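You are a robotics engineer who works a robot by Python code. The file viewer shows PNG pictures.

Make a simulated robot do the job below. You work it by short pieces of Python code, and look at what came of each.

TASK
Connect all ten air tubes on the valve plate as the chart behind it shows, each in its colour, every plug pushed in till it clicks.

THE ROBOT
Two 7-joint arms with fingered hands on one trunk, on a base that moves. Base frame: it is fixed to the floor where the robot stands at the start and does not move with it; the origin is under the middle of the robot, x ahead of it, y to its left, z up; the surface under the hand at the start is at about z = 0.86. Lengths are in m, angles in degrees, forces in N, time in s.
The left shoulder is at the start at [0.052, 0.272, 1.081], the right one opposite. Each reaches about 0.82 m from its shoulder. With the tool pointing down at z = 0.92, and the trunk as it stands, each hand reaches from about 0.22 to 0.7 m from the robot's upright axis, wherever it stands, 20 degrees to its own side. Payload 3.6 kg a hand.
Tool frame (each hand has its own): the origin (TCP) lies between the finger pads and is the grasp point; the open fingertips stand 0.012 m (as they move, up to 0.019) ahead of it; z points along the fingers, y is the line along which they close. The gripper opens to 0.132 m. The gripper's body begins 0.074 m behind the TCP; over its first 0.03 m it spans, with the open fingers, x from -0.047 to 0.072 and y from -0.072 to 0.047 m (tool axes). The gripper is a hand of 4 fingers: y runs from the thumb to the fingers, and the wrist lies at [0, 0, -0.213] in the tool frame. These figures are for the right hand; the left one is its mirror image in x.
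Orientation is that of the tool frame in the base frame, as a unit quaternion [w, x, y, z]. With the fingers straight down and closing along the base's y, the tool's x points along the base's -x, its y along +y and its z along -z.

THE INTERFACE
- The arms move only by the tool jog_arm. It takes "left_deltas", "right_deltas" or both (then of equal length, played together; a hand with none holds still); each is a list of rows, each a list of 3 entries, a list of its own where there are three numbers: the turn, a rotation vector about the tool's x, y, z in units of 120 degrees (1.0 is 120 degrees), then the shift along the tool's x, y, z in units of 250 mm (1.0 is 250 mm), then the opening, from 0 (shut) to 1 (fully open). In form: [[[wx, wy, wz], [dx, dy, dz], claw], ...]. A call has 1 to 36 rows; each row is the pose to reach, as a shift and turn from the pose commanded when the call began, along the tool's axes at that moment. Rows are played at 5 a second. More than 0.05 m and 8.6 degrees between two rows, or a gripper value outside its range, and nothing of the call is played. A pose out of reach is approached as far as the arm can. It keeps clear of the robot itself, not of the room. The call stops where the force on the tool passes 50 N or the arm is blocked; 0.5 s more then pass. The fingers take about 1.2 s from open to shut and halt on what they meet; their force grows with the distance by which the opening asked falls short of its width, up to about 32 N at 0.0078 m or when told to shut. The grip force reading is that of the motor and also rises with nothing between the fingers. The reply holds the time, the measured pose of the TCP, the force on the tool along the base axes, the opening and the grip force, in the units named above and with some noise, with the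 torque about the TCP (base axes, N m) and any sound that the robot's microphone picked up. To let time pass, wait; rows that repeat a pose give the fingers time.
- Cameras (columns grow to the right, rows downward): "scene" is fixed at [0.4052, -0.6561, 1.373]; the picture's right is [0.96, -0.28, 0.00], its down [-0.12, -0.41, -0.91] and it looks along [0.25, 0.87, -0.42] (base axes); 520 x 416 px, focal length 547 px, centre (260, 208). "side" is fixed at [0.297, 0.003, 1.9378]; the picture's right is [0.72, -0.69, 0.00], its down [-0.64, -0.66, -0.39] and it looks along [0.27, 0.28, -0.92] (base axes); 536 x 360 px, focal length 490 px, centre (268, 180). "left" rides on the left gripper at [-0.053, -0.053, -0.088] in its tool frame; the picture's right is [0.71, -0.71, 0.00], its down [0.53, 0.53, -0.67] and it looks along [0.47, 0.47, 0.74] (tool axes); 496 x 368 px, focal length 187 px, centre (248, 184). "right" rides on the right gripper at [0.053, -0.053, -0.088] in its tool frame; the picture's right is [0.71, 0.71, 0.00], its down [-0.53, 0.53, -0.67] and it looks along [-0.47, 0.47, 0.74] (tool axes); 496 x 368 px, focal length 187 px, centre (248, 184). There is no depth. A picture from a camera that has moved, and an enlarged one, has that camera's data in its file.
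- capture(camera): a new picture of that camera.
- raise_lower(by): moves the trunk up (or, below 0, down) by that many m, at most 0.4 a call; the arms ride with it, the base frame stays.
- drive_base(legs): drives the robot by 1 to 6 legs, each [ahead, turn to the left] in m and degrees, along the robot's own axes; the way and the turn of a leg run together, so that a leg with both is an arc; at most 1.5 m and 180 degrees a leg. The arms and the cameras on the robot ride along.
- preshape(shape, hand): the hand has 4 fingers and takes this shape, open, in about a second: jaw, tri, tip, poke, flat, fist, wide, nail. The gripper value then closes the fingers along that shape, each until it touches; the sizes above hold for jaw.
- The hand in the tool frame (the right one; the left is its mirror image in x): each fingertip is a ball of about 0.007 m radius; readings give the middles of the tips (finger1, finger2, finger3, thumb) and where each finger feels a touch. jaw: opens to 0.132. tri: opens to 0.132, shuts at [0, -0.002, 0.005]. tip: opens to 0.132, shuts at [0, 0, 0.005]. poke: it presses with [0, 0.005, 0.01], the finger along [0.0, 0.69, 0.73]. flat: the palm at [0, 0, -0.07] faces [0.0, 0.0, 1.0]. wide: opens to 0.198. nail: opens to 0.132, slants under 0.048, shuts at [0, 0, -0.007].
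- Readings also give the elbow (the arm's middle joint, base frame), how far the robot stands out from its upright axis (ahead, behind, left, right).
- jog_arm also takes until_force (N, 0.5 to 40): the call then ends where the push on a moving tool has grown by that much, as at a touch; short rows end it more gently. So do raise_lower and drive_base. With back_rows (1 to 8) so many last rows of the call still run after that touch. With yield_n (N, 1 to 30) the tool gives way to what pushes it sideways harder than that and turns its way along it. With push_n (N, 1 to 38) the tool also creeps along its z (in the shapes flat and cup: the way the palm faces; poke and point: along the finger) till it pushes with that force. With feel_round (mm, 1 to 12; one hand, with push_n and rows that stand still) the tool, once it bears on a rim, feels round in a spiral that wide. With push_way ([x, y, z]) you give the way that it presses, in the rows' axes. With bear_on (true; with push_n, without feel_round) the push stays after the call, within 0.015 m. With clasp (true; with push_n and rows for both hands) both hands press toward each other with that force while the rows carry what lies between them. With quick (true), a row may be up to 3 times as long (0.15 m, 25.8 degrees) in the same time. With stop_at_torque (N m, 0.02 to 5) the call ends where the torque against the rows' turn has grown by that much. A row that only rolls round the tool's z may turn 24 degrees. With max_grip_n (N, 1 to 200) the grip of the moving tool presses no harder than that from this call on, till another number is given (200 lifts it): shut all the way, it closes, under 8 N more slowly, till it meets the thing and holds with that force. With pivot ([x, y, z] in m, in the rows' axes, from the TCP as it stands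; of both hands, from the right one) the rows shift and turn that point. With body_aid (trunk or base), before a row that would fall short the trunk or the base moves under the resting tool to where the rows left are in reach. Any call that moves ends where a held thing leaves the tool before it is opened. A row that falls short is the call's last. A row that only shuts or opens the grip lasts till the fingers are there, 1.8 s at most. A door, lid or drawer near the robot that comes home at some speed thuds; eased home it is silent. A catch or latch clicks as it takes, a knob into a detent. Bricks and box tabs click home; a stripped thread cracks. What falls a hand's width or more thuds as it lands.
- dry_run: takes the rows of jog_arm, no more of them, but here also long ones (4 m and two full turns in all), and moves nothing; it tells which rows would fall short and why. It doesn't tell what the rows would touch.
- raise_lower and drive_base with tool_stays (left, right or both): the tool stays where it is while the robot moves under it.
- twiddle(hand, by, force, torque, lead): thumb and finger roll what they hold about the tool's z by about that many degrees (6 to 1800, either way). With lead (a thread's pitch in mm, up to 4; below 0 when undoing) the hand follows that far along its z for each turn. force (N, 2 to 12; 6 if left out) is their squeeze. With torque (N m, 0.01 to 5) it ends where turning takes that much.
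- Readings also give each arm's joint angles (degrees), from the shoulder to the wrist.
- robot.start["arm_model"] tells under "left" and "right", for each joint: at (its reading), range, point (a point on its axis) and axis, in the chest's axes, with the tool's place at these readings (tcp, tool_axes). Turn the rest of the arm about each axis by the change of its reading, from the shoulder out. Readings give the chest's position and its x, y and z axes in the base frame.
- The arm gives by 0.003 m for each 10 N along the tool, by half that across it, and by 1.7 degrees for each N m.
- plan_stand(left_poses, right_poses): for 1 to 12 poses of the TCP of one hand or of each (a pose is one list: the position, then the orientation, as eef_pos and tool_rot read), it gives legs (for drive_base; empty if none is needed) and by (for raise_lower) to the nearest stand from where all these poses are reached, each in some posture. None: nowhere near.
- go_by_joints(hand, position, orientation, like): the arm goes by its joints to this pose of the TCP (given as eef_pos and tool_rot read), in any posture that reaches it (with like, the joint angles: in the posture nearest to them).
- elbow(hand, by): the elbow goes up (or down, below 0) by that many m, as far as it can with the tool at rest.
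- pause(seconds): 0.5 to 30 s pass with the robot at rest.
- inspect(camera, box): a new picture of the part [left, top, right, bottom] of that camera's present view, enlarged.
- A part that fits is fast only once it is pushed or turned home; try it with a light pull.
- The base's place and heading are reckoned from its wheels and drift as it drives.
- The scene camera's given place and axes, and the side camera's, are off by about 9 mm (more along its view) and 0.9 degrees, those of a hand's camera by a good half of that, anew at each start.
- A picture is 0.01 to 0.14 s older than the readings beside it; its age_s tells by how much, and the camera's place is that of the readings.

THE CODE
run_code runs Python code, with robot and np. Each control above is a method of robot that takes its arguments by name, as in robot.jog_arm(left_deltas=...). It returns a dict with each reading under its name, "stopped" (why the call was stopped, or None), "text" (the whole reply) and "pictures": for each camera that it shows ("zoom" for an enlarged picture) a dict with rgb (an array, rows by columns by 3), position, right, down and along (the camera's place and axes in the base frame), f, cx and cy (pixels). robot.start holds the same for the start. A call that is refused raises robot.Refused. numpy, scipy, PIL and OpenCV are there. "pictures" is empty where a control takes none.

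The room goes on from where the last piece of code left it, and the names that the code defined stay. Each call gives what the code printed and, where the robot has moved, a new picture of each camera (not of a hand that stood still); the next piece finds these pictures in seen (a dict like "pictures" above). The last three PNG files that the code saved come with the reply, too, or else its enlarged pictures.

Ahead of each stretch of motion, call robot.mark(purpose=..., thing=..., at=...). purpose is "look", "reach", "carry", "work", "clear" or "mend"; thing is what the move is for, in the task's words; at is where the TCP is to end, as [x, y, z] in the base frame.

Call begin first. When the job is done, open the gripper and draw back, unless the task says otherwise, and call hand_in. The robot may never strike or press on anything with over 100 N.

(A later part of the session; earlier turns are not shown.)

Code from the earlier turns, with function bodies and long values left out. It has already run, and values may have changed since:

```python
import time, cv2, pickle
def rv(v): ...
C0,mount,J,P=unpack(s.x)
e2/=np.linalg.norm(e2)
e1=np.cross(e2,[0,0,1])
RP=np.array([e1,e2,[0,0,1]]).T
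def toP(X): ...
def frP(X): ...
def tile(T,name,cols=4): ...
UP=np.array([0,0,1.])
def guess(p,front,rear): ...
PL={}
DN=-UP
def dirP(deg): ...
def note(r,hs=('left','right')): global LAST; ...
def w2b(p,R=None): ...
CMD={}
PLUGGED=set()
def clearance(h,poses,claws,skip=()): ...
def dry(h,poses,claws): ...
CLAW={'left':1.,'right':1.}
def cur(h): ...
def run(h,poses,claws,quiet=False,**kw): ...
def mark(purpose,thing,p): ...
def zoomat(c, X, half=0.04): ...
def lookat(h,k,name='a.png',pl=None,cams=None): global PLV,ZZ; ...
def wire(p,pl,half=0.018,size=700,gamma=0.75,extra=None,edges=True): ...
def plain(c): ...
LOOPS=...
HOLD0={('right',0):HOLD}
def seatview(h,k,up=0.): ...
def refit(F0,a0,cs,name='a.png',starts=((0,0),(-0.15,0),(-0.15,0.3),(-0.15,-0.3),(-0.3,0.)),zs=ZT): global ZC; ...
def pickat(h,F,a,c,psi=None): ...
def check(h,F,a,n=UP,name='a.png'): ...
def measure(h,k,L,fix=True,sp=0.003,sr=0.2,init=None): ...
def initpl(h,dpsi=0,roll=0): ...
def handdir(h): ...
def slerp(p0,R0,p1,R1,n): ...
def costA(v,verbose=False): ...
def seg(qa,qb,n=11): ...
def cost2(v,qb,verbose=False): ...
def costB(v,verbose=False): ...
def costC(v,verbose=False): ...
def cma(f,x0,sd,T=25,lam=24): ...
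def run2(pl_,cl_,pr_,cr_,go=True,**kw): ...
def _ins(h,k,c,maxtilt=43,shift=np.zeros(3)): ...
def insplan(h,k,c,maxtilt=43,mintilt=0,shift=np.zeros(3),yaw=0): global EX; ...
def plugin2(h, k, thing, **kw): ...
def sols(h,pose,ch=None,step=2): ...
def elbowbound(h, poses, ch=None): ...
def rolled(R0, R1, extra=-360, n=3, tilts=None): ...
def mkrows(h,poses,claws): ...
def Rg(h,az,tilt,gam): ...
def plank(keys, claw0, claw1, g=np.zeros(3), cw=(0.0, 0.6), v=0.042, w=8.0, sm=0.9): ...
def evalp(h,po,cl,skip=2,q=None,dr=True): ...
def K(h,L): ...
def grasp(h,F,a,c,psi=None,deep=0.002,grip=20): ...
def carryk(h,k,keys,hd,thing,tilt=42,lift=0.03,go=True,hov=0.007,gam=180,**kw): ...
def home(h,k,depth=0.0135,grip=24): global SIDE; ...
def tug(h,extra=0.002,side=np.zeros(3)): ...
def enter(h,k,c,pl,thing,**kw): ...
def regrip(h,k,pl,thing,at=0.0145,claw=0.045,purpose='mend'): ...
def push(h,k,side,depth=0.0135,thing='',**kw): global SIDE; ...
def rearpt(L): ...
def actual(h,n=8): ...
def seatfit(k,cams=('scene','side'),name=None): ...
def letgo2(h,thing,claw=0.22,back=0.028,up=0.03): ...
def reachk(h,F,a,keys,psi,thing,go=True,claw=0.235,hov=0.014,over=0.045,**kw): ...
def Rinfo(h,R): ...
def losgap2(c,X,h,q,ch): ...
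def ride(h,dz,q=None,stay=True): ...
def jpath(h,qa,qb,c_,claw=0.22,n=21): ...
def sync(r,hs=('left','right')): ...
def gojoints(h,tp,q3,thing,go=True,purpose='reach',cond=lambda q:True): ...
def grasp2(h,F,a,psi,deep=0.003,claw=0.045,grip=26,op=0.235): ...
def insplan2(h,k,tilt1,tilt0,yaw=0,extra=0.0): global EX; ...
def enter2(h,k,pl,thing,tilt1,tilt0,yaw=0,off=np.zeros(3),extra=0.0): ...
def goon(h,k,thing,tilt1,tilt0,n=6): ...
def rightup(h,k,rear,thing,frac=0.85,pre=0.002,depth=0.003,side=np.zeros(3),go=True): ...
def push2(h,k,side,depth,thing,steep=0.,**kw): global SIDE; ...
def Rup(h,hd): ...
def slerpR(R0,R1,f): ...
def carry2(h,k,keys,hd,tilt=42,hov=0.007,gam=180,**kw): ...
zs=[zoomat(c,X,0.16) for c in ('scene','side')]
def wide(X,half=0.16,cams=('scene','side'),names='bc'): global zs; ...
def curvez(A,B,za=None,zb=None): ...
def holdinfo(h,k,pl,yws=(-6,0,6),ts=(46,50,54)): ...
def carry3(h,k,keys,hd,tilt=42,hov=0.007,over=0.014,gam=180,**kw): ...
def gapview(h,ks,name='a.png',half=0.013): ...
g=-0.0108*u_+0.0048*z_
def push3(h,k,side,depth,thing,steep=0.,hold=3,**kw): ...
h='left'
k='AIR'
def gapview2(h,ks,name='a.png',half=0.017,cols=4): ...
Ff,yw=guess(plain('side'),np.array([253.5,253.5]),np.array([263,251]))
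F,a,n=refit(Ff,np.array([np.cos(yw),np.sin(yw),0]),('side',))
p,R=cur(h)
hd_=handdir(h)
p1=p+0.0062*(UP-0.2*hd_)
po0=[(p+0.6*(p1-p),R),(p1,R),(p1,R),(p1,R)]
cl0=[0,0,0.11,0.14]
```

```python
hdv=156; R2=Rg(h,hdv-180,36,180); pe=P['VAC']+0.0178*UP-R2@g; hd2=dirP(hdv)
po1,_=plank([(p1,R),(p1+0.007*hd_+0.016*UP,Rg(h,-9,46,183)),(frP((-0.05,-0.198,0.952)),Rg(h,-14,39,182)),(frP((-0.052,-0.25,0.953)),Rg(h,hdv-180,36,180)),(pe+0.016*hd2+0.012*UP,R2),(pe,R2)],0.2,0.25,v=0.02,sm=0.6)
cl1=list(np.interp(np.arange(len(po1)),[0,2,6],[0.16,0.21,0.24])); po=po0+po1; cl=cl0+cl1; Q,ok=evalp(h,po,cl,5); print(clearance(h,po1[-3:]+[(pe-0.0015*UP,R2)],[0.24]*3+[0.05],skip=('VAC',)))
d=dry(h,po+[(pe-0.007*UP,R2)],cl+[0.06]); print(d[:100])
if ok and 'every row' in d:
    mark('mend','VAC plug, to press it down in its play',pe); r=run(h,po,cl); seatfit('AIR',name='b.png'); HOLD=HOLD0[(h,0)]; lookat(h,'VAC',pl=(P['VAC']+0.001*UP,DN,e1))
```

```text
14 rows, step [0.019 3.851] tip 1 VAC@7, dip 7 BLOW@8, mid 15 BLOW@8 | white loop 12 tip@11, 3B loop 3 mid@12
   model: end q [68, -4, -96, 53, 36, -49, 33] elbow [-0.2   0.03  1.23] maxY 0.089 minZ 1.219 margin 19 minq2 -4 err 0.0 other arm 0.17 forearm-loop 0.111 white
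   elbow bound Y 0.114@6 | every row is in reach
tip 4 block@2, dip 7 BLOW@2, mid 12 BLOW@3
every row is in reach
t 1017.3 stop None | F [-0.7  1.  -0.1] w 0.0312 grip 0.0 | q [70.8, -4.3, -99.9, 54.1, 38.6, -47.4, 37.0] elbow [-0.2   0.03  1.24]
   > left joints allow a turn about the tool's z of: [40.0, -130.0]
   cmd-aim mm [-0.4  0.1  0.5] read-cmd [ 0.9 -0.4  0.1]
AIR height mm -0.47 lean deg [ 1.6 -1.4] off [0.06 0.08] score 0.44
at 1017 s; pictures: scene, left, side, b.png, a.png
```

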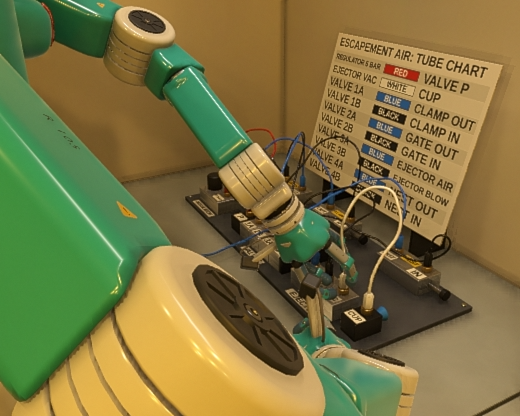

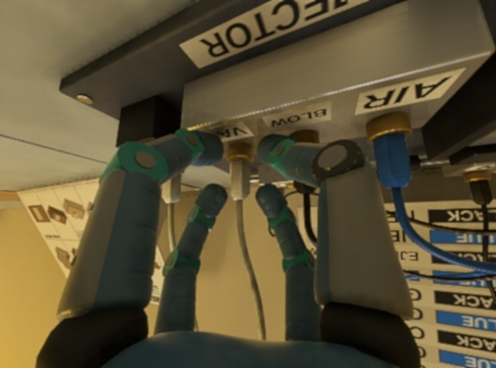

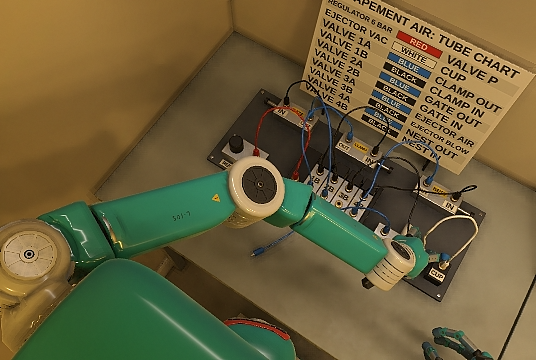

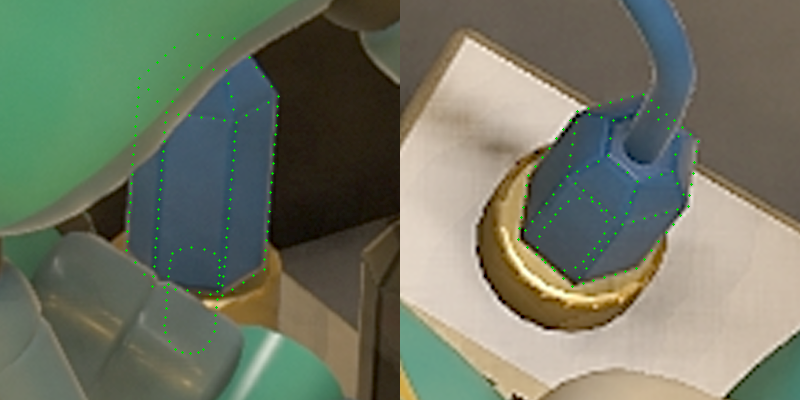

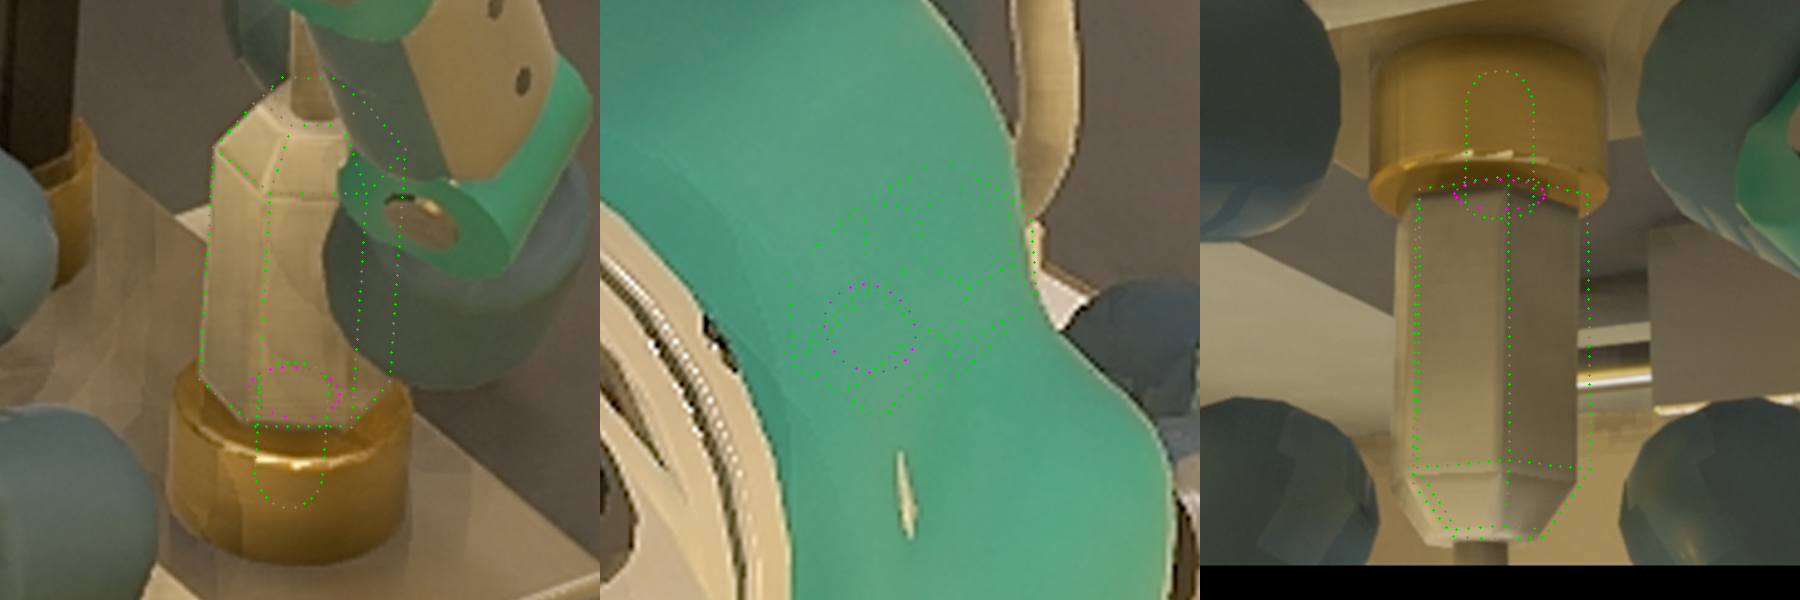

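```python
p,R=cur(h); sft=0.001*np.cross(UP,hd2)-0.0008*UP; print((sft@RP*1000).round(1))
po=[(p+sft*f,R) for f in (0.6,1,1,1)]+[(p+sft-z*UP+0.15*z*hd2,R) for z in (0.0015,0.003,0.0045,0.0055,0.0055)]; cl=[0.19,0.13,0.085,0.06]+[0.06]*5
mark('work','VAC plug, pressed home',po[-1][0]); r=run(h,po,cl,max_grip_n=200); print(r['left_fingertips']); seatview(h,'VAC')
```

```text
[-0.4 -0.9 -0.8]
t 1033.9 stop None | F [ 1.1 -1.2 10.4] w 0.0247 grip 32.4 | q [70.3, -4.8, -100.0, 53.4, 37.6, -47.1, 37.4] elbow [-0.2   0.03  1.24]
   > left_touch: [[0.0003, 0.0008, -0.0003], [0.0026, 0.0095, 0.0041], [0.0126, 0.0019, 0.0023], -]
   > left joints allow a turn about the tool's z of: [30.0, -120.0]
   cmd-aim mm [ 0.2 -0.1 -0.3] read-cmd [ 0.6 -0.7  3.9]
[[-0.0031, 0.001, -0.0039], [-0.0002, 0.0133, 0.0024], [0.014, -0.0004, 0.0016], [-0.0007, -0.0069, -0.0018]]
at 1035 s; pictures: scene, left, side, a.png
```

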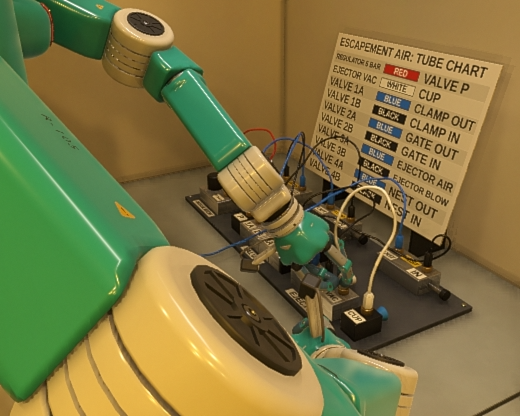

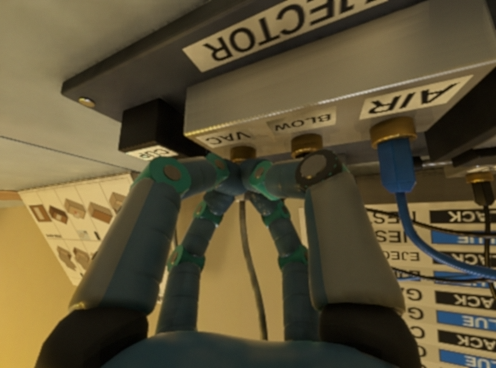

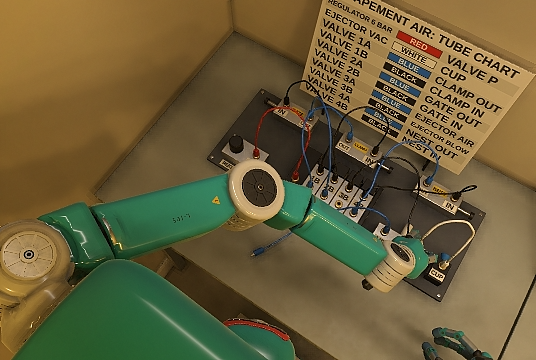

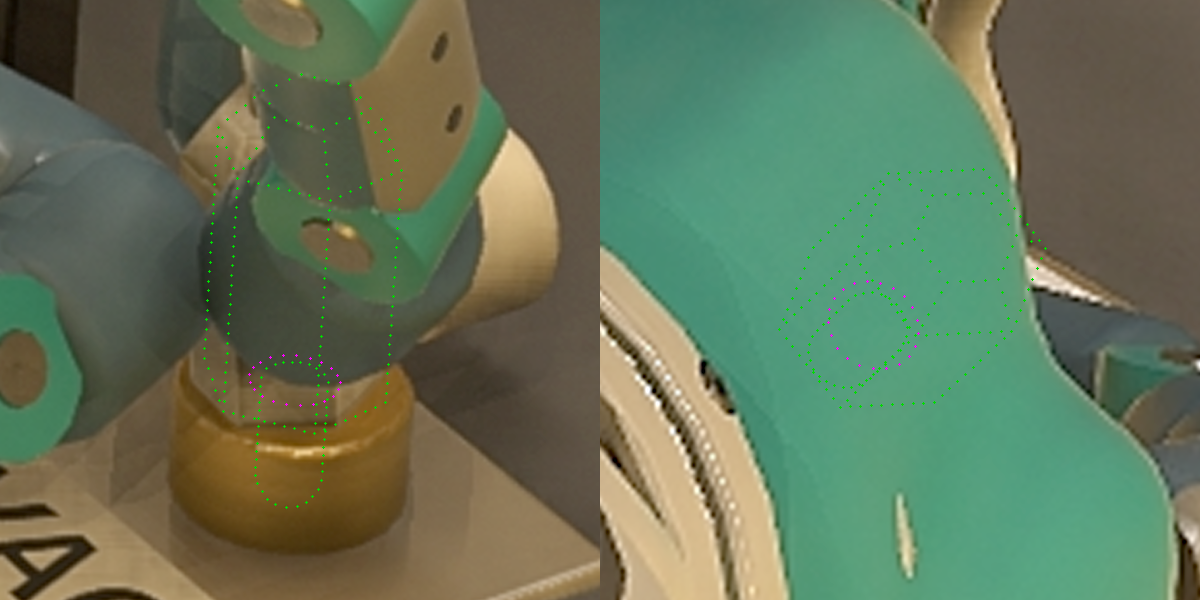

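```python
h='left'; p,R=cur(h); print(toP(p).round(4),Rinfo(h,R),CLAW,LAST[h+'_wrist_force'])
```

```text
[-0.0119 -0.2675  0.9184] [-24.  36. 180.] {'left': 0.06, 'right': np.float64(0.235)} [1.3, -0.9, 10.4]
at 1035 s; pictures: none, as the robot has not moved
```

```python
from PIL import Image
a_=robot.capture(camera='side')['pictures']['side']['rgb']; b_=robot.capture(camera='scene')['pictures']['scene']['rgb']
wide(frP([-0.09,-0.08,0.89]),0.2,('scene','side'))
```

```text
at 1038 s; pictures: b.png, c.png
```

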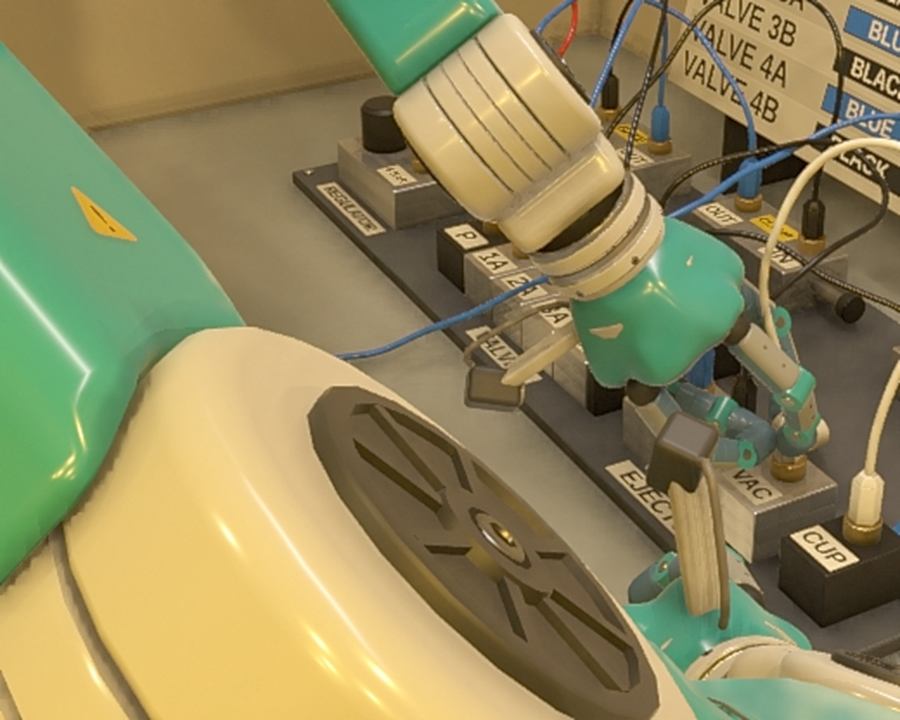

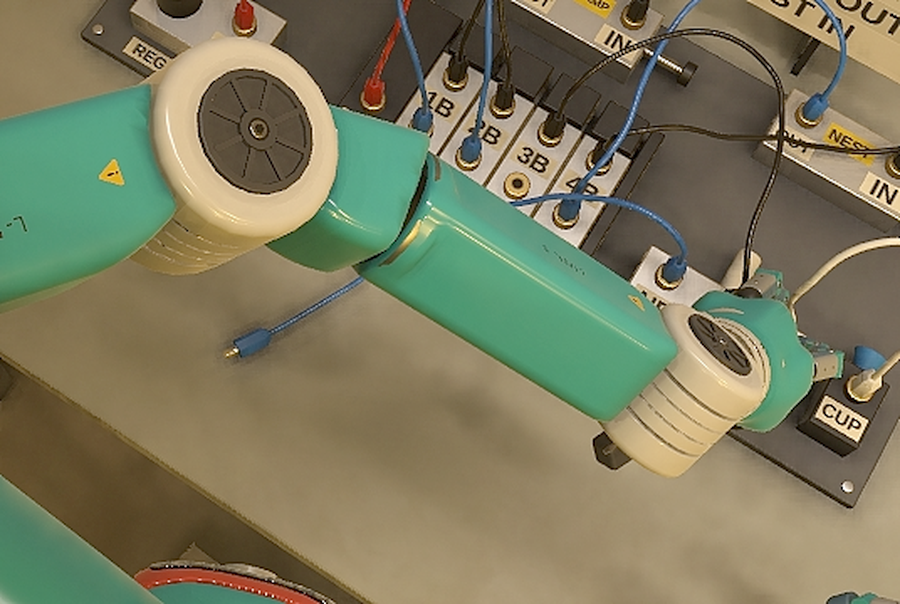

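```python
F,a=PL['last']; F,a,n_=refit(F,a,('side',))
print({k:np.round([toP(x) for x in v],3).tolist() for k,v in LOOPS.items() if k in('white','3B','4A','4B')})
```

```text
front [-0.1896  0.0253  0.8664] yaw 147.9 pitch -3.3 roll 3.6 score 0.347
{'white': [[0.003, -0.268, 0.951], [0.001, -0.266, 0.964], [-0.002, -0.265, 0.976], [-0.004, -0.263, 0.989], [-0.002, -0.262, 1.0], [-0.0, -0.26, 1.011], [0.002, -0.259, 1.022], [0.007, -0.258, 1.032], [0.012, -0.258, 1.041], [0.018, -0.257, 1.05], [0.024, -0.261, 1.057], [0.032, -0.267, 1.061], [0.04, -0.274, 1.065], [0.043, -0.284, 1.069], [0.049, -0.29, 1.064], [0.055, -0.298, 1.059], [0.051, -0.313, 1.058], [0.046, -0.324, 1.053], [0.047, -0.328, 1.043], [0.049, -0.33, 1.032], [0.04, -0.334, 1.026], [0.034, -0.336, 1.018], [0.03, -0.335, 1.008], [0.024, -0.335, 1.0], [0.017, -0.334, 0.992], [0.011, -0.332, 0.984], [0.009, -0.331, 0.973], [0.008, -0.33, 0.96], [0.007, -0.329, 0.948], [0.005, -0.327, 0.935]], '4A': [[0.008, -0.109, 0.933], [0.007, -0.111, 0.945], [0.009, -0.114, 0.958], [0.014, -0.118, 0.969], [0.019, -0.122, 0.98], [0.024, -0.125, 0.99], [0.032, -0.129, 0.999], [0.038, -0.133, 1.008], [0.044, -0.136, 1.017], [0.052, -0.139, 1.023], [0.061, -0.143, 1.029], [0.07, -0.146, 1.035], [0.077, -0.151, 1.042], [0.086, -0.156, 1.046], [0.095, -0.161, 1.049], [0.103, -0.167, 1.052], [0.11, -0.175, 1.055], [0.119, -0.181, 1.051], [0.127, -0.188, 1.048], [0.127, -0.203, 1.049], [0.133, -0.207, 1.041], [0.139, -0.21, 1.031], [0.147, -0.211, 1.019], [0.154, -0.211, 1.007], [0.158, -0.212, 0.995], [0.158, -0.215, 0.984], [0.158, -0.217, 0.972], [0.157, -0.219, 0.961], [0.157, -0.218, 0.948], [0.157, -0.218, 0.935]], '4B': [[0.046, -0.114, 0.935], [0.049, -0.117, 0.946], [0.053, -0.121, 0.955], [0.061, -0.129, 0.953], [0.069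, -0.138, 0.952], [0.076, -0.146, 0.951], [0.084, -0.155, 0.948], [0.091, -0.163, 0.945], [0.098, -0.172, 0.941], [0.105, -0.18, 0.938], [0.112, -0.188, 0.934], [0.119, -0.197, 0.93], [0.126, -0.205, 0.927], [0.132, -0.215, 0.925], [0.138, -0.225, 0.924], [0.143, -0.235, 0.924], [0.148, -0.246, 0.923], [0.153, -0.256, 0.923], [0.158, -0.266, 0.923], [0.163, -0.277, 0.922], [0.169, -0.285, 0.926], [0.176, -0.293, 0.932], [0.182, -0.301, 0.938], [0.188, -0.308, 0.944], [0.185, -0.306, 0.95], [0.177, -0.3, 0.958], [0.17, -0.295, 0.965], [0.165, -0.292, 0.955], [0.161, -0.288, 0.945], [0.156, -0.285, 0.935]], '3B': [[0.046, -0.076, 0.935], [0.055, -0.08, 0.97], [0.09, -0.11, 0.99], [0.11, -0.17, 0.985], [0.08, -0.22, 0.97], [0.03, -0.235, 0.965], [0.003, -0.232, 0.955], [0.0, -0.231, 0.935]]}
at 1040 s; pictures: a.png
```

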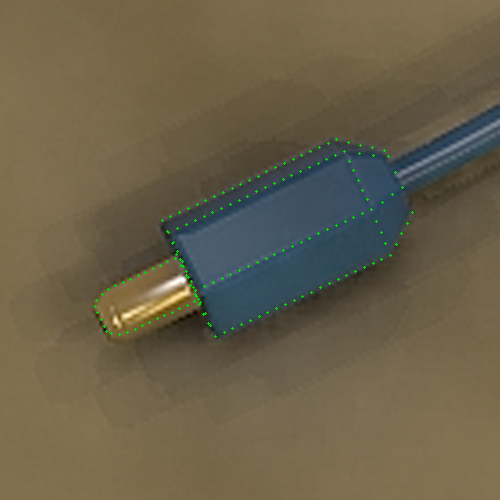

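```python
PL['last']=(F,a)
zsc,zsd=zs
def rayof(z,uv):
    u=np.array(uv,float)*z['k']; d=z['along']+(u[0]-z['cx'])/z['f']*z['right']+(u[1]-z['cy'])/z['f']*z['down']; return np.array(z['position']),d/np.linalg.norm(d)
def curve3(za,A,zb,B):
    B=np.array(B,float); Bd=np.concatenate([np.linspace(B[i],B[i+1],30) for i in range(len(B)-1)]); out=[]
    for uv in A:
        o1,d1=rayof(za,uv); best=None
        for w in Bd:
            o2,d2=rayof(zb,w); t=np.linalg.lstsq(np.c_[d1,-d2],o2-o1,rcond=None)[0]; X1=o1+t[0]*d1; X2=o2+t[1]*d2; e=np.linalg.norm(X1-X2)
            if best is None or e<best[0]: best=(e,(X1+X2)/2)
        out.append(best)
    return out
for e,X in curve3(zsc,[(340,357),(400,342),(470,315),(545,283)],zsd,[(270,333),(360,280),(440,232),(512,203),(560,197),(610,197),(650,213),(678,237),(683,255)]): print(round(e*1000,1),toP(X).round(3))
print([ (j['range']) for j in robot.start['arm_model']['left']['joints']] if 'joints' in robot.start['arm_model']['left'] else robot.start['arm_model']['left'].keys())
h='left'; p,R=cur(h); hd2=dirP(160)
po0=[(p+0.0025*UP,R)]*3; cl0=[0.06,0.14,0.22]
for psi in(45,50):
  for dy in(0,-10):
    a2=rv(UP*np.radians(dy))@a; pp=pickat(h,F,a2,0,psi)
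    keys=[(p+0.0025*UP,R),(p+0.03*UP+0.022*hd2,R)]+K(h,[(-0.085,-0.215,0.985,-24,22,180),(-0.15,-0.08,0.985,152,16,0)])+[(pp[0]+0.045*UP,pp[1]),(pp[0]+0.014*UP,pp[1])]
    po,cl=plank(keys,0.22,0.22,w=8.3); print(psi,dy,Rinfo(h,pp[1])); Q,ok=evalp(h,po0+po,cl0+cl,0)
```

```text
0.2 [-0.128 -0.006  0.866]
0.6 [-0.096 -0.024  0.876]
0.4 [-0.061 -0.045  0.895]
0.1 [-0.027 -0.075  0.921]
dict_keys(['at', 'range', 'point', 'axis', 'slides', 'tcp', 'tool_axes'])
45 0 [148.  45.   0.]
19 rows, step [0.032 6.488] tip -6 VAC@0, dip 1 VAC@0, mid 10 BLOW@0 | white loop 10 tip@3, 3B loop 3 pip@1
   model: end q [63, 15, -101, 58, 102, -93, -19] elbow [-0.18  0.13  1.22] maxY 0.160 minZ 1.225 margin 18 minq2 -5 err 0.0 other arm 0.18 forearm-loop 0.076 4A
   elbow bound Y 0.172@14 | every row is in reach
45 -10 [138.  45. 360.]
19 rows, step [0.033 6.691] tip -6 VAC@0, dip 1 VAC@0, mid 10 BLOW@0 | white loop 10 tip@3, 3B loop 3 pip@1
   model: end q [65, 13, -104, 59, 99, -93, -24] elbow [-0.18  0.12  1.23] maxY 0.156 minZ 1.229 margin 18 minq2 -5 err 0.0 other arm 0.18 forearm-loop 0.078 4A
   elbow bound Y 0.167@13 | every row is in reach
50 0 [148.  40.   0.]
19 rows, step [0.031 6.271] tip -6 VAC@0, dip 1 VAC@0, mid 10 BLOW@0 | white loop 10 mid@0, 3B loop 3 pip@1
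   model: end q [63, 19, -100, 66, 99, -88, -15] elbow [-0.17  0.16  1.23] maxY 0.169 minZ 1.232 margin 18 minq2 -5 err 0.0 other arm 0.18 forearm-loop 0.092 1A
   elbow bound Y 0.183@16 | every row is in reach
50 -10 [138.  40. 360.]
19 rows, step [0.032 6.392] tip -6 VAC@0, dip 1 VAC@0, mid 10 BLOW@0 | white loop 10 tip@3, 3B loop 3 pip@1
   model: end q [65, 17, -103, 67, 96, -89, -20] elbow [-0.17  0.14  1.24] maxY 0.159 minZ 1.236 margin 18 minq2 -5 err 0.0 other arm 0.18 forearm-loop 0.097 4A
   elbow bound Y 0.174@15 | every row is in reach
at 1043 s; pictures: scene, side
```

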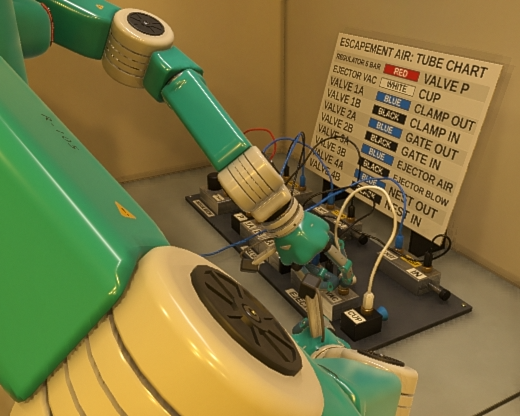

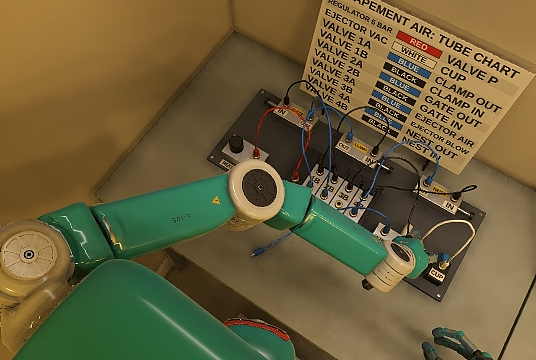

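```python
LOOPS['AIR']=np.array([frP(x) for x in[(-0.168,0.012,0.864),(-0.128,-0.006,0.866),(-0.096,-0.024,0.876),(-0.061,-0.045,0.895),(-0.027,-0.075,0.921),(-0.005,-0.11,0.955),(0.003,-0.15,0.97),(0.002,-0.183,0.96),(0,-0.191,0.935)]])
h='left'; p,R=cur(h); hd2=dirP(160)
po0=[(p+0.0025*UP,R)]*3+[(p+0.007*UP+0.002*hd2,R),(p+0.018*UP+0.012*hd2,R),(p+0.03*UP+0.026*hd2,R)]; cl0=[0.06,0.14,0.22,0.22,0.22,0.22]
mark('clear','white tube plug in VAC',po0[-1][0]); r=run(h,po0,cl0)
if not r['stopped']:
    r=reachk(h,F,a,[(-0.085,-0.215,0.985,-24,22,180),(-0.15,-0.08,0.985,152,16,0)],45,'free plug of the blue tube from AIR',claw=0.22,w=8.3)
    F2,a2=check(h,F,a)
```

```text
t 1050.0 stop None | F [-0.3 -0.1  0.3] w 0.0288 grip 0.1 | q [73.8, 0.9, -100.3, 68.6, 36.2, -54.4, 44.4] elbow [-0.18  0.05  1.26]
   > left joints allow a turn about the tool's z of: [60.0, -150.0]
   cmd-aim mm [ 0.2 -0.2 -0. ] read-cmd [ 1.3  0.5 -0.4]
15 rows, step [0.029 6.582] tip 15 table@14, dip 17 table@14 | AIR loop 19 tip@14
   model: end q [64, 15, -103, 57, 104, -92, -20] elbow [-0.18  0.13  1.23] maxY 0.157 minZ 1.228 margin 23 minq2 2 err 0.0 other arm 0.17 forearm-loop 0.075 AIR
   elbow bound Y 0.172@10 | every row is in reach
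t 1053.4 stop None | F [-0.4 -0.3 -0.3] w 0.0288 grip 0.1 | q [62.9, 15.6, -100.0, 58.4, 101.8, -92.8, -19.0] elbow [-0.18  0.14  1.23]
   > left joints allow a turn about the tool's z of: [150.0, -200.0]
   cmd-aim mm [ 0.1  0.2 -0.2] read-cmd [-0.5  1.  -0.4]
   moved mm [ 0.8 -0.8  0. ] deg 1.6 score 0.326
at 1053 s; pictures: scene, left, side, a.png
```

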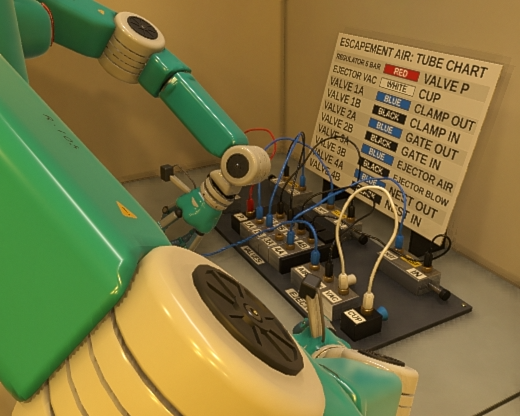

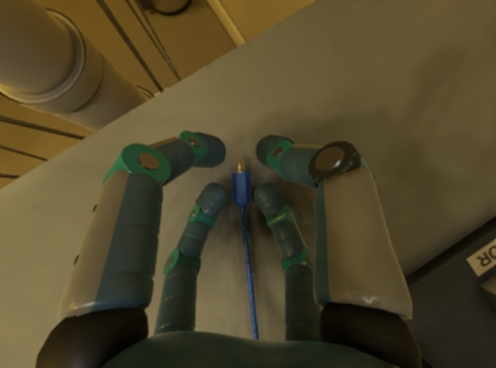

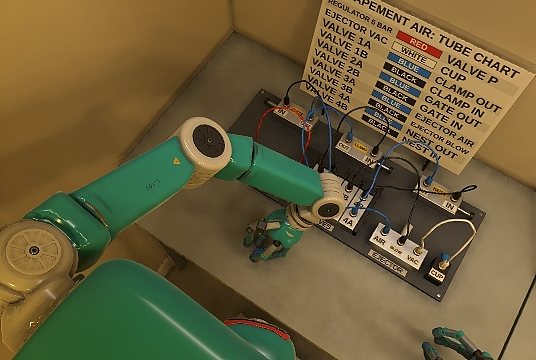

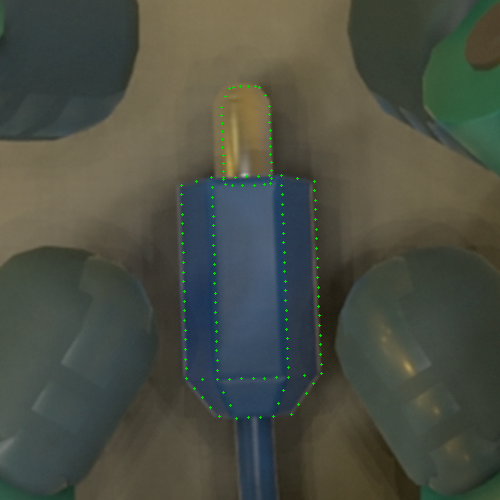

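```python
seatfit('VAC',name='b.png')
Fm=(F+2*F2)/3; am=a+a2; am/=np.linalg.norm(am)
mark('reach','free plug of the blue tube from AIR',pickat(h,Fm,am,0,45)[0])
r=grasp2(h,Fm,am,45,deep=0.003,claw=0.05,grip=26,op=0.22)
```

```text
VAC height mm 0.37 lean deg [-3.4  0.1] off [-0.34  0.08] score 0.39
t 1063.1 stop None | F [0.3 1.3 6.7] w 0.0168 grip 25.8 | q [61.1, 12.6, -100.1, 52.2, 100.9, -92.5, -21.7] elbow [-0.19  0.13  1.21]
   > left_touch: [-, [0.0035, 0.0117, 0.0097], [0.0123, 0.004, 0.009], -]
   > left joints allow a turn about the tool's z of: [150.0, -200.0]
   cmd-aim mm [-0.2  0.  -0.3] read-cmd [ 0.5 -2.   1.2]
   tips [[0.0004, -0.0007, -0.0026], [-0.001, 0.0131, 0.004], [0.0127, -0.0007, 0.0044], [-0.0005, -0.0065, 0.001]]
at 1064 s; pictures: scene, left, side, b.png, a.png
```

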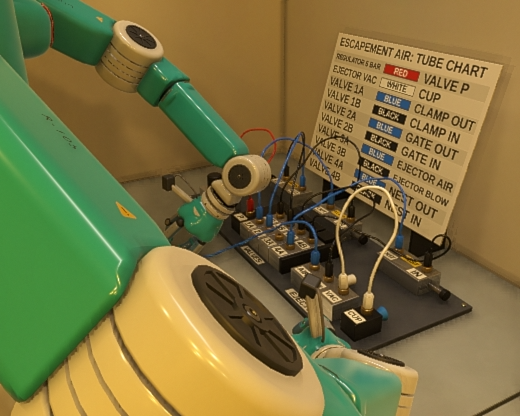

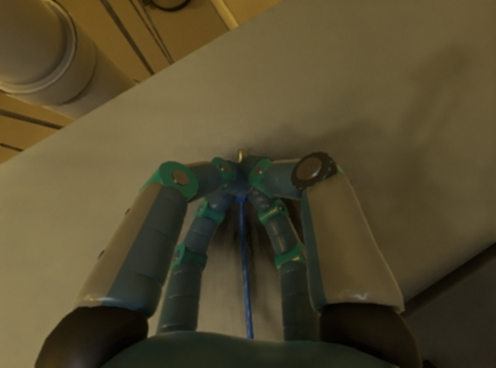

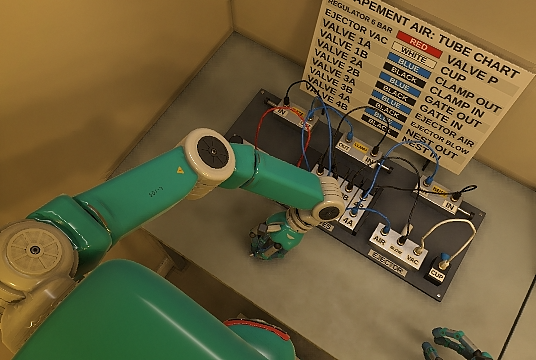

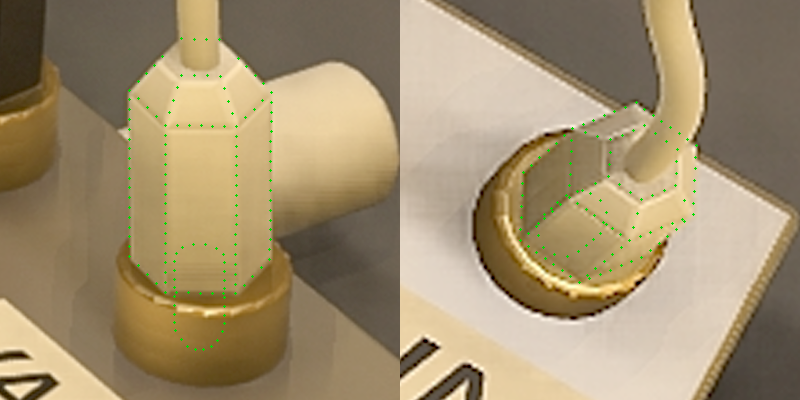

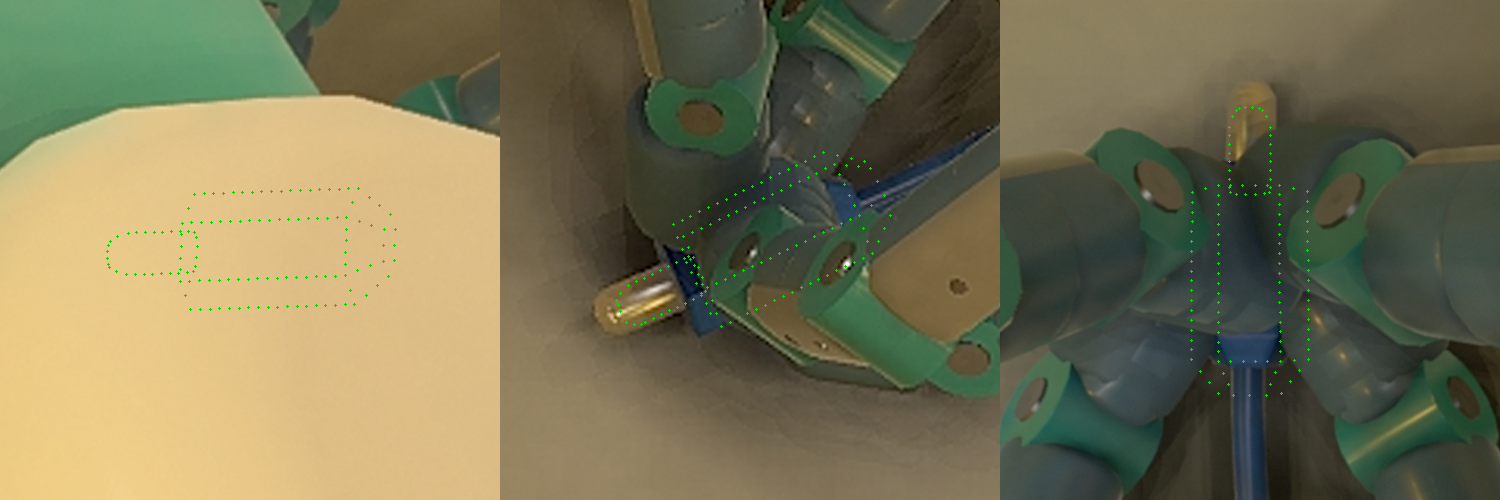

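```python
HOLD=HOLD0[(h,0)]; k='3A'; thing='blue tube plug for VALVE 3A'
AIRL=LOOPS.pop('AIR')
p,R=cur(h); print(toP(p+R@HOLD[0]).round(4),Rinfo(h,R))
for hd in(172,178,184):
    keys=[(-0.196,0.029,0.90,149,42,0),(-0.16,0.0,0.945,152,20,0),(-0.085,-0.052,0.965,hd-190,14,180),(-0.03,-0.073,0.96,hd-182,36,180)]
    po,cl=carry3(h,k,keys,hd,tilt=46,w=8.3,v=0.036,over=0.016); print(hd); Q,ok=evalp(h,po,cl)
```

```text
[-0.2002  0.0315  0.8695] [149.  45. 360.]
172
16 rows, step [0.024 7.263] dip 14 2A@13, tip 17 3A@13 | 4A loop 18 dip@15
   model: end q [62, 26, -99, 92, 10, -67, 63] elbow [-0.18  0.19  1.23] maxY 0.224 minZ 1.222 margin 23 minq2 15 err 0.0 other arm 0.33 forearm-loop 0.077 4A
   elbow bound Y 0.243@9 | every row is in reach
178
16 rows, step [0.024 7.383] dip 16 2A@13, tip 17 3A@13 | 4A loop 16 mid@15
   model: end q [64, 23, -101, 90, 13, -71, 68] elbow [-0.17  0.17  1.24] maxY 0.222 minZ 1.223 margin 23 minq2 15 err 0.0 other arm 0.33 forearm-loop 0.077 4A
   elbow bound Y 0.239@8 | every row is in reach
184
17 rows, step [0.023 7.1  ] dip 16 4A@14, tip 17 3A@14 | 4A loop 14 mid@16
   model: end q [66, 20, -103, 88, 17, -75, 73] elbow [-0.17  0.16  1.24] maxY 0.220 minZ 1.222 margin 23 minq2 15 err 0.0 other arm 0.32 forearm-loop 0.077 4A
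   elbow bound Y 0.237@8 | every row is in reach
at 1067 s; pictures: scene, side
```

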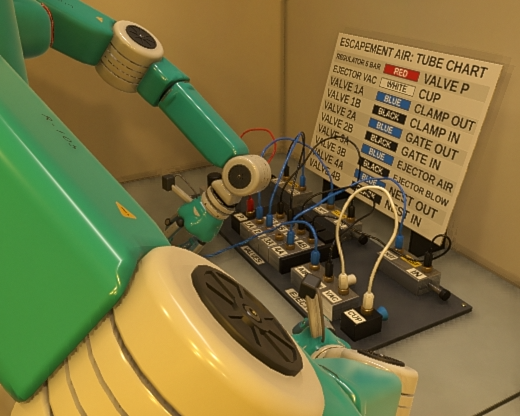

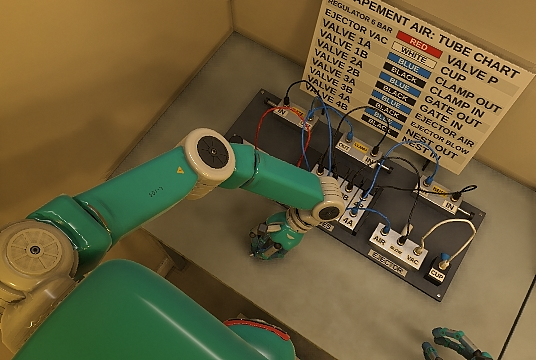

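```python
hd=176
keys=[(-0.196,0.029,0.90,149,42,0),(-0.16,0.0,0.945,152,20,0),(-0.085,-0.052,0.965,hd-190,14,180),(-0.03,-0.073,0.96,hd-182,36,180)]
po,cl=carry3(h,k,keys,hd,tilt=46,w=8.3,v=0.036,over=0.016); Q,ok=evalp(h,po,cl); assert ok
mark('carry',thing,po[-1][0]); r=run(h,po,cl); print(r[h+'_fingertips'])
lookat(h,k)
```

```text
16 rows, step [0.024 7.338] dip 16 2A@13, tip 17 3A@13 | 4A loop 17 mid@15
   model: end q [63, 24, -101, 91, 12, -70, 67] elbow [-0.17  0.18  1.24] maxY 0.223 minZ 1.223 margin 23 minq2 15 err 0.0 other arm 0.33 forearm-loop 0.077 4A
   elbow bound Y 0.240@8 | every row is in reach
t 1072.9 stop None | F [ 0.4 -0.8 -0.3] w 0.0167 grip 25.7 | q [64.2, 23.9, -102.0, 91.6, 12.7, -69.6, 67.7] elbow [-0.17  0.18  1.24]
   > left_touch: [-, [0.0039, 0.0101, 0.0106], [0.0125, 0.0031, 0.0094], -]
   > left joints allow a turn about the tool's z of: [280.0, -180.0]
   cmd-aim mm [ 0.2 -0.2 -0.1] read-cmd [-0.7  2.1 -0. ]
[[0.0008, 0.0, -0.0029], [0.0003, 0.0121, 0.0036], [0.0127, -0.0007, 0.0044], [-0.0005, -0.0065, 0.001]]
at 1074 s; pictures: scene, left, side, a.png
```

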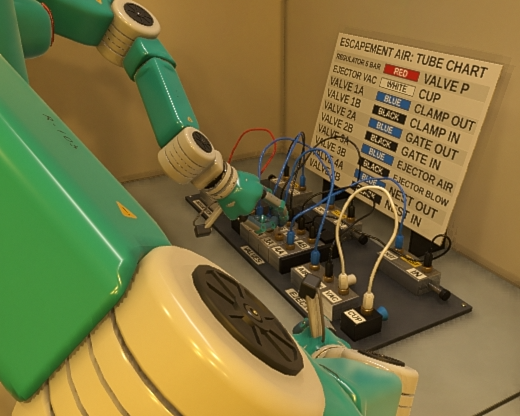

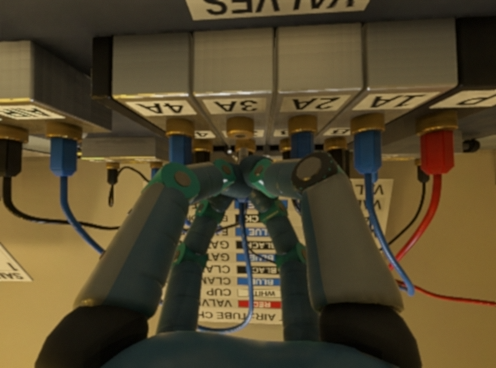

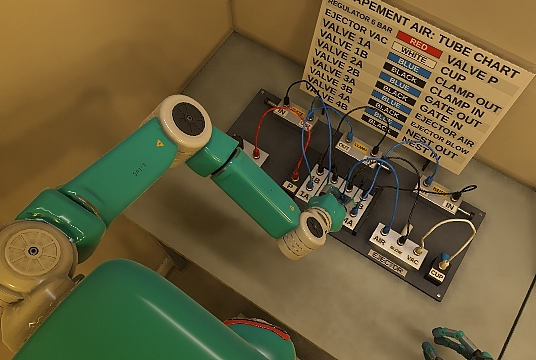

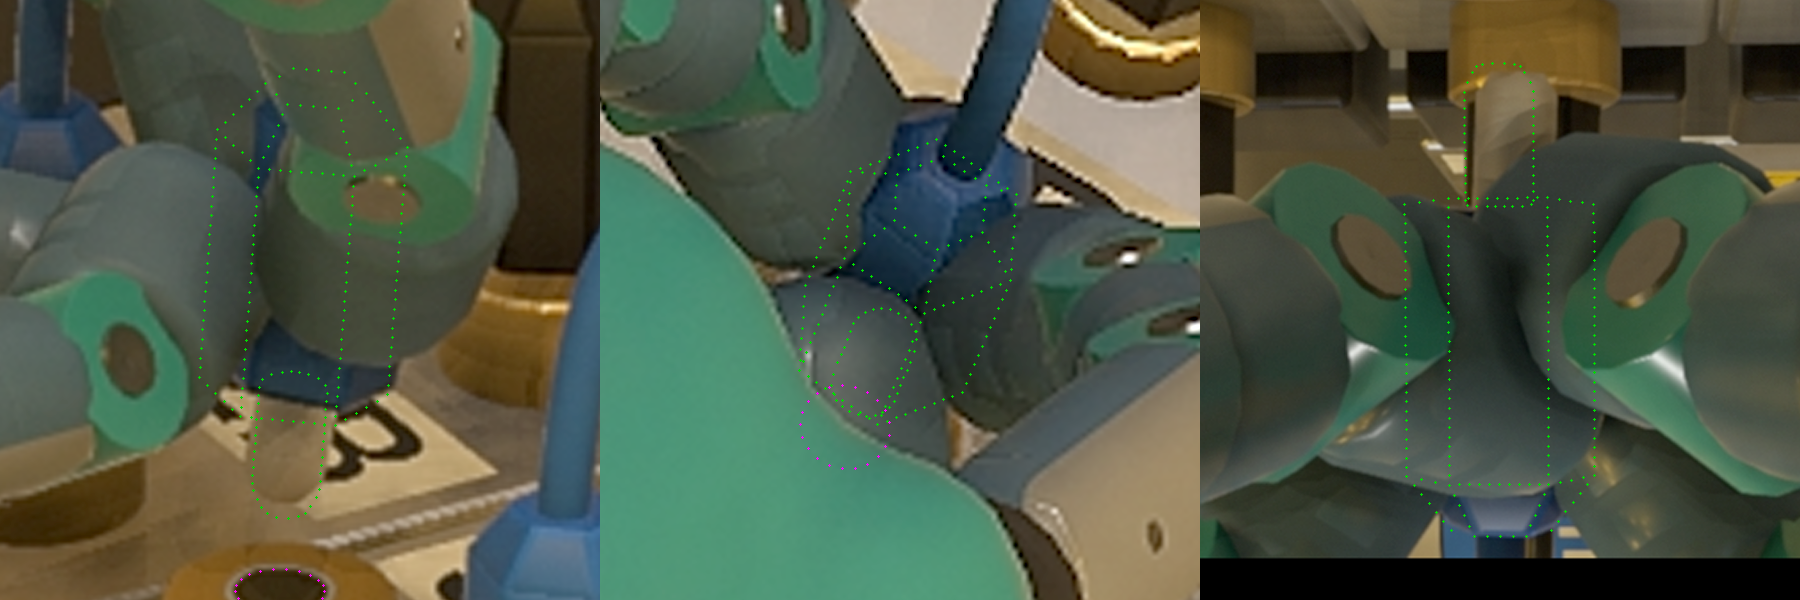

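```python
L=[('pinsil',(255,412)),('pinsil',(251,445)),('pinsil',(250,472)),('pinsil',(285,503)),('pinsil',(323,472)),('pinsil',(329,440)),('pinsil',(333,415)),('front',(300,401)),('front',(340,407)),('front',(386,396)),('sil',(396,372)),
   ('rearc',(962,163)),
   ('pinsil',(1474,112)),('pinsil',(1473,170)),('pinsil',(1515,70)),('pinsil',(1554,105)),('pinsil',(1554,130))]
pl=measure(h,k,L,init=initpl(h,4,0)); holdinfo(h,k,pl)
```

```text
ports ['3A'] shift [ 0.1  0.7 -0.1] [0.2 0.1 0.6] res px 0.1
res [ 0.5  0.3  0.3  0.3  0.3  0.3  0.3  0.8  0.7 -2.1  0.3  0.1  0.1  0.3
 -0.1 -0.2  0.5  0.4  0.3  0.5  0.5] tip sd mm [0.2 0.2 0.2]
tip - port mm [1.2 1.8 7.3] axis [-0.138  0.055 -0.989]
psi 54.1 side 2.5
0.0234 [0.0083 0.0068 0.0068] [0.0065 0.0057 0.004 ] [ -6.  54. 177.]
-6 46 [-12.  46. 177.] tip 4 3A@0, dip 6 block@0, mid 8 2A@0, pip 17 block@0 | 4A loop 18 mid@0
-6 50 [-12.  50. 177.] tip 2 3A@0, dip 4 block@0, mid 6 block@0, pip 14 block@0 | 4A loop 19 dip@0
-6 54 [-12.  54. 177.] tip 1 3A@0, dip 2 block@0, mid 3 block@0, pip 11 block@0 | 4A loop 20 dip@0
0 46 [ -6.  46. 177.] tip 4 3A@0, dip 6 block@0, mid 9 2A@0, pip 19 2A@0 | 4A loop 16 mid@0
0 50 [ -6.  50. 177.] tip 2 3A@0, dip 4 block@0, mid 7 block@0, pip 17 block@0 | 4A loop 17 mid@0
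0 54 [ -6.  54. 177.] tip 1 3A@0, dip 2 block@0, mid 4 block@0, pip 14 block@0 | 4A loop 18 dip@0
6 46 [ -0.  46. 177.] tip 4 3A@0, dip 6 block@0, mid 10 2A@0, pip 20 2A@0 | 4A loop 13 mid@0
6 50 [ -0.  50. 177.] tip 2 3A@0, dip 4 block@0, mid 8 block@0, pip 19 block@0 | 4A loop 15 mid@0
6 54 [ -0.  54. 177.] tip 1 3A@0, dip 2 block@0, mid 6 block@0, pip 16 block@0 | 4A loop 16 mid@0
at 1077 s; pictures: a.png
```

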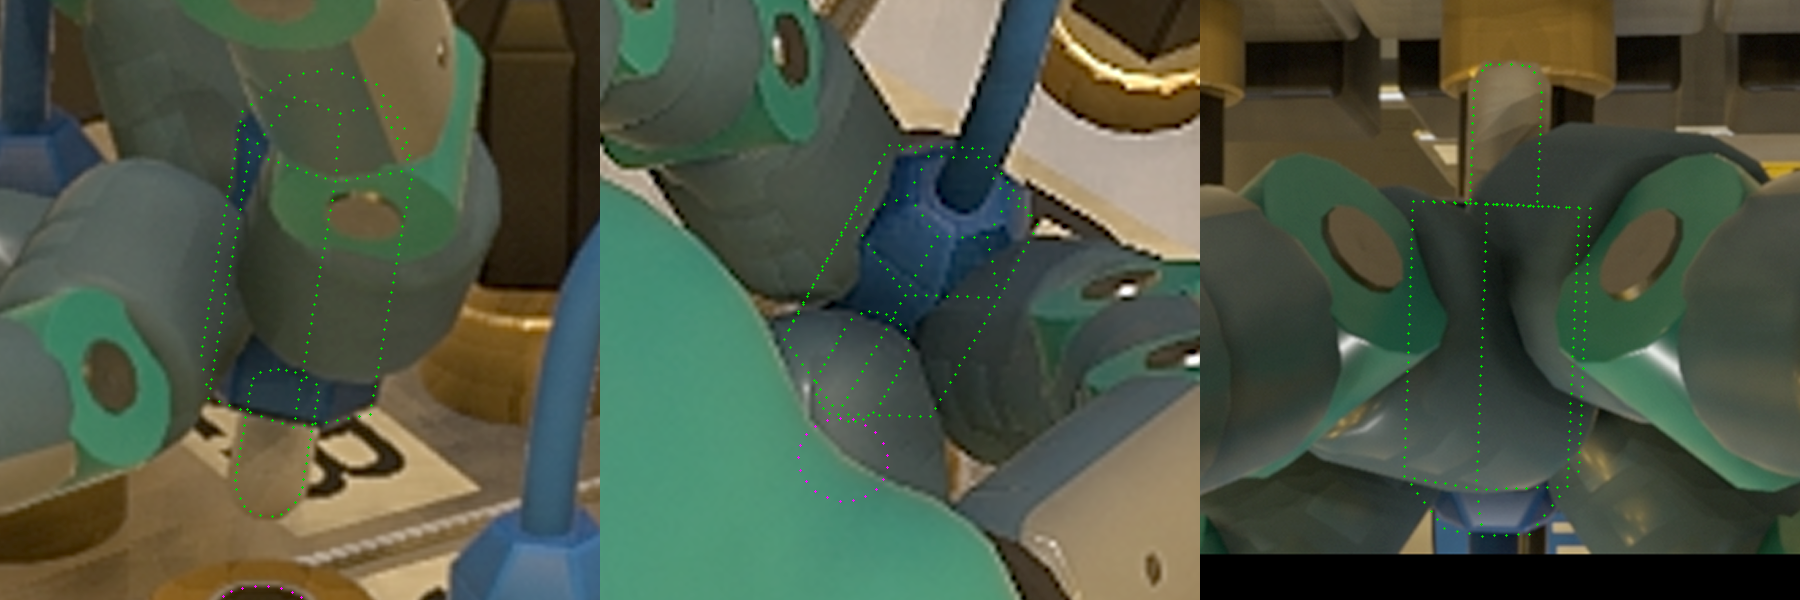

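```python
r=enter2(h,k,pl,thing,50,52,0)
```

```text
lever 0.0234 hand tilt 54.1 left to the hole 4.1
12 seated: tip 3 3A@12, dip 4 block@12, mid 7 block@12, pip 17 block@12 | 4A loop 17 dip@0 | every row is in reach
t 1081.7 stop None | F [ 3.5 -0.2  6.2] w 0.0162 grip 25.6 | q [60.6, 22.9, -102.6, 90.0, 4.2, -70.1, 72.2] elbow [-0.18  0.18  1.22]
   > left_touch: [-, [0.0037, 0.0103, 0.0084], [0.0125, 0.0023, 0.0095], -]
   > left joints allow a turn about the tool's z of: [290.0, -180.0]
   cmd-aim mm [-0.2  0.1  0.2] read-cmd [ 2.  -1.1 -0.1]
F toward hand -3.5, sideways -0.2
at 1083 s; pictures: scene, left, side, a.png
```

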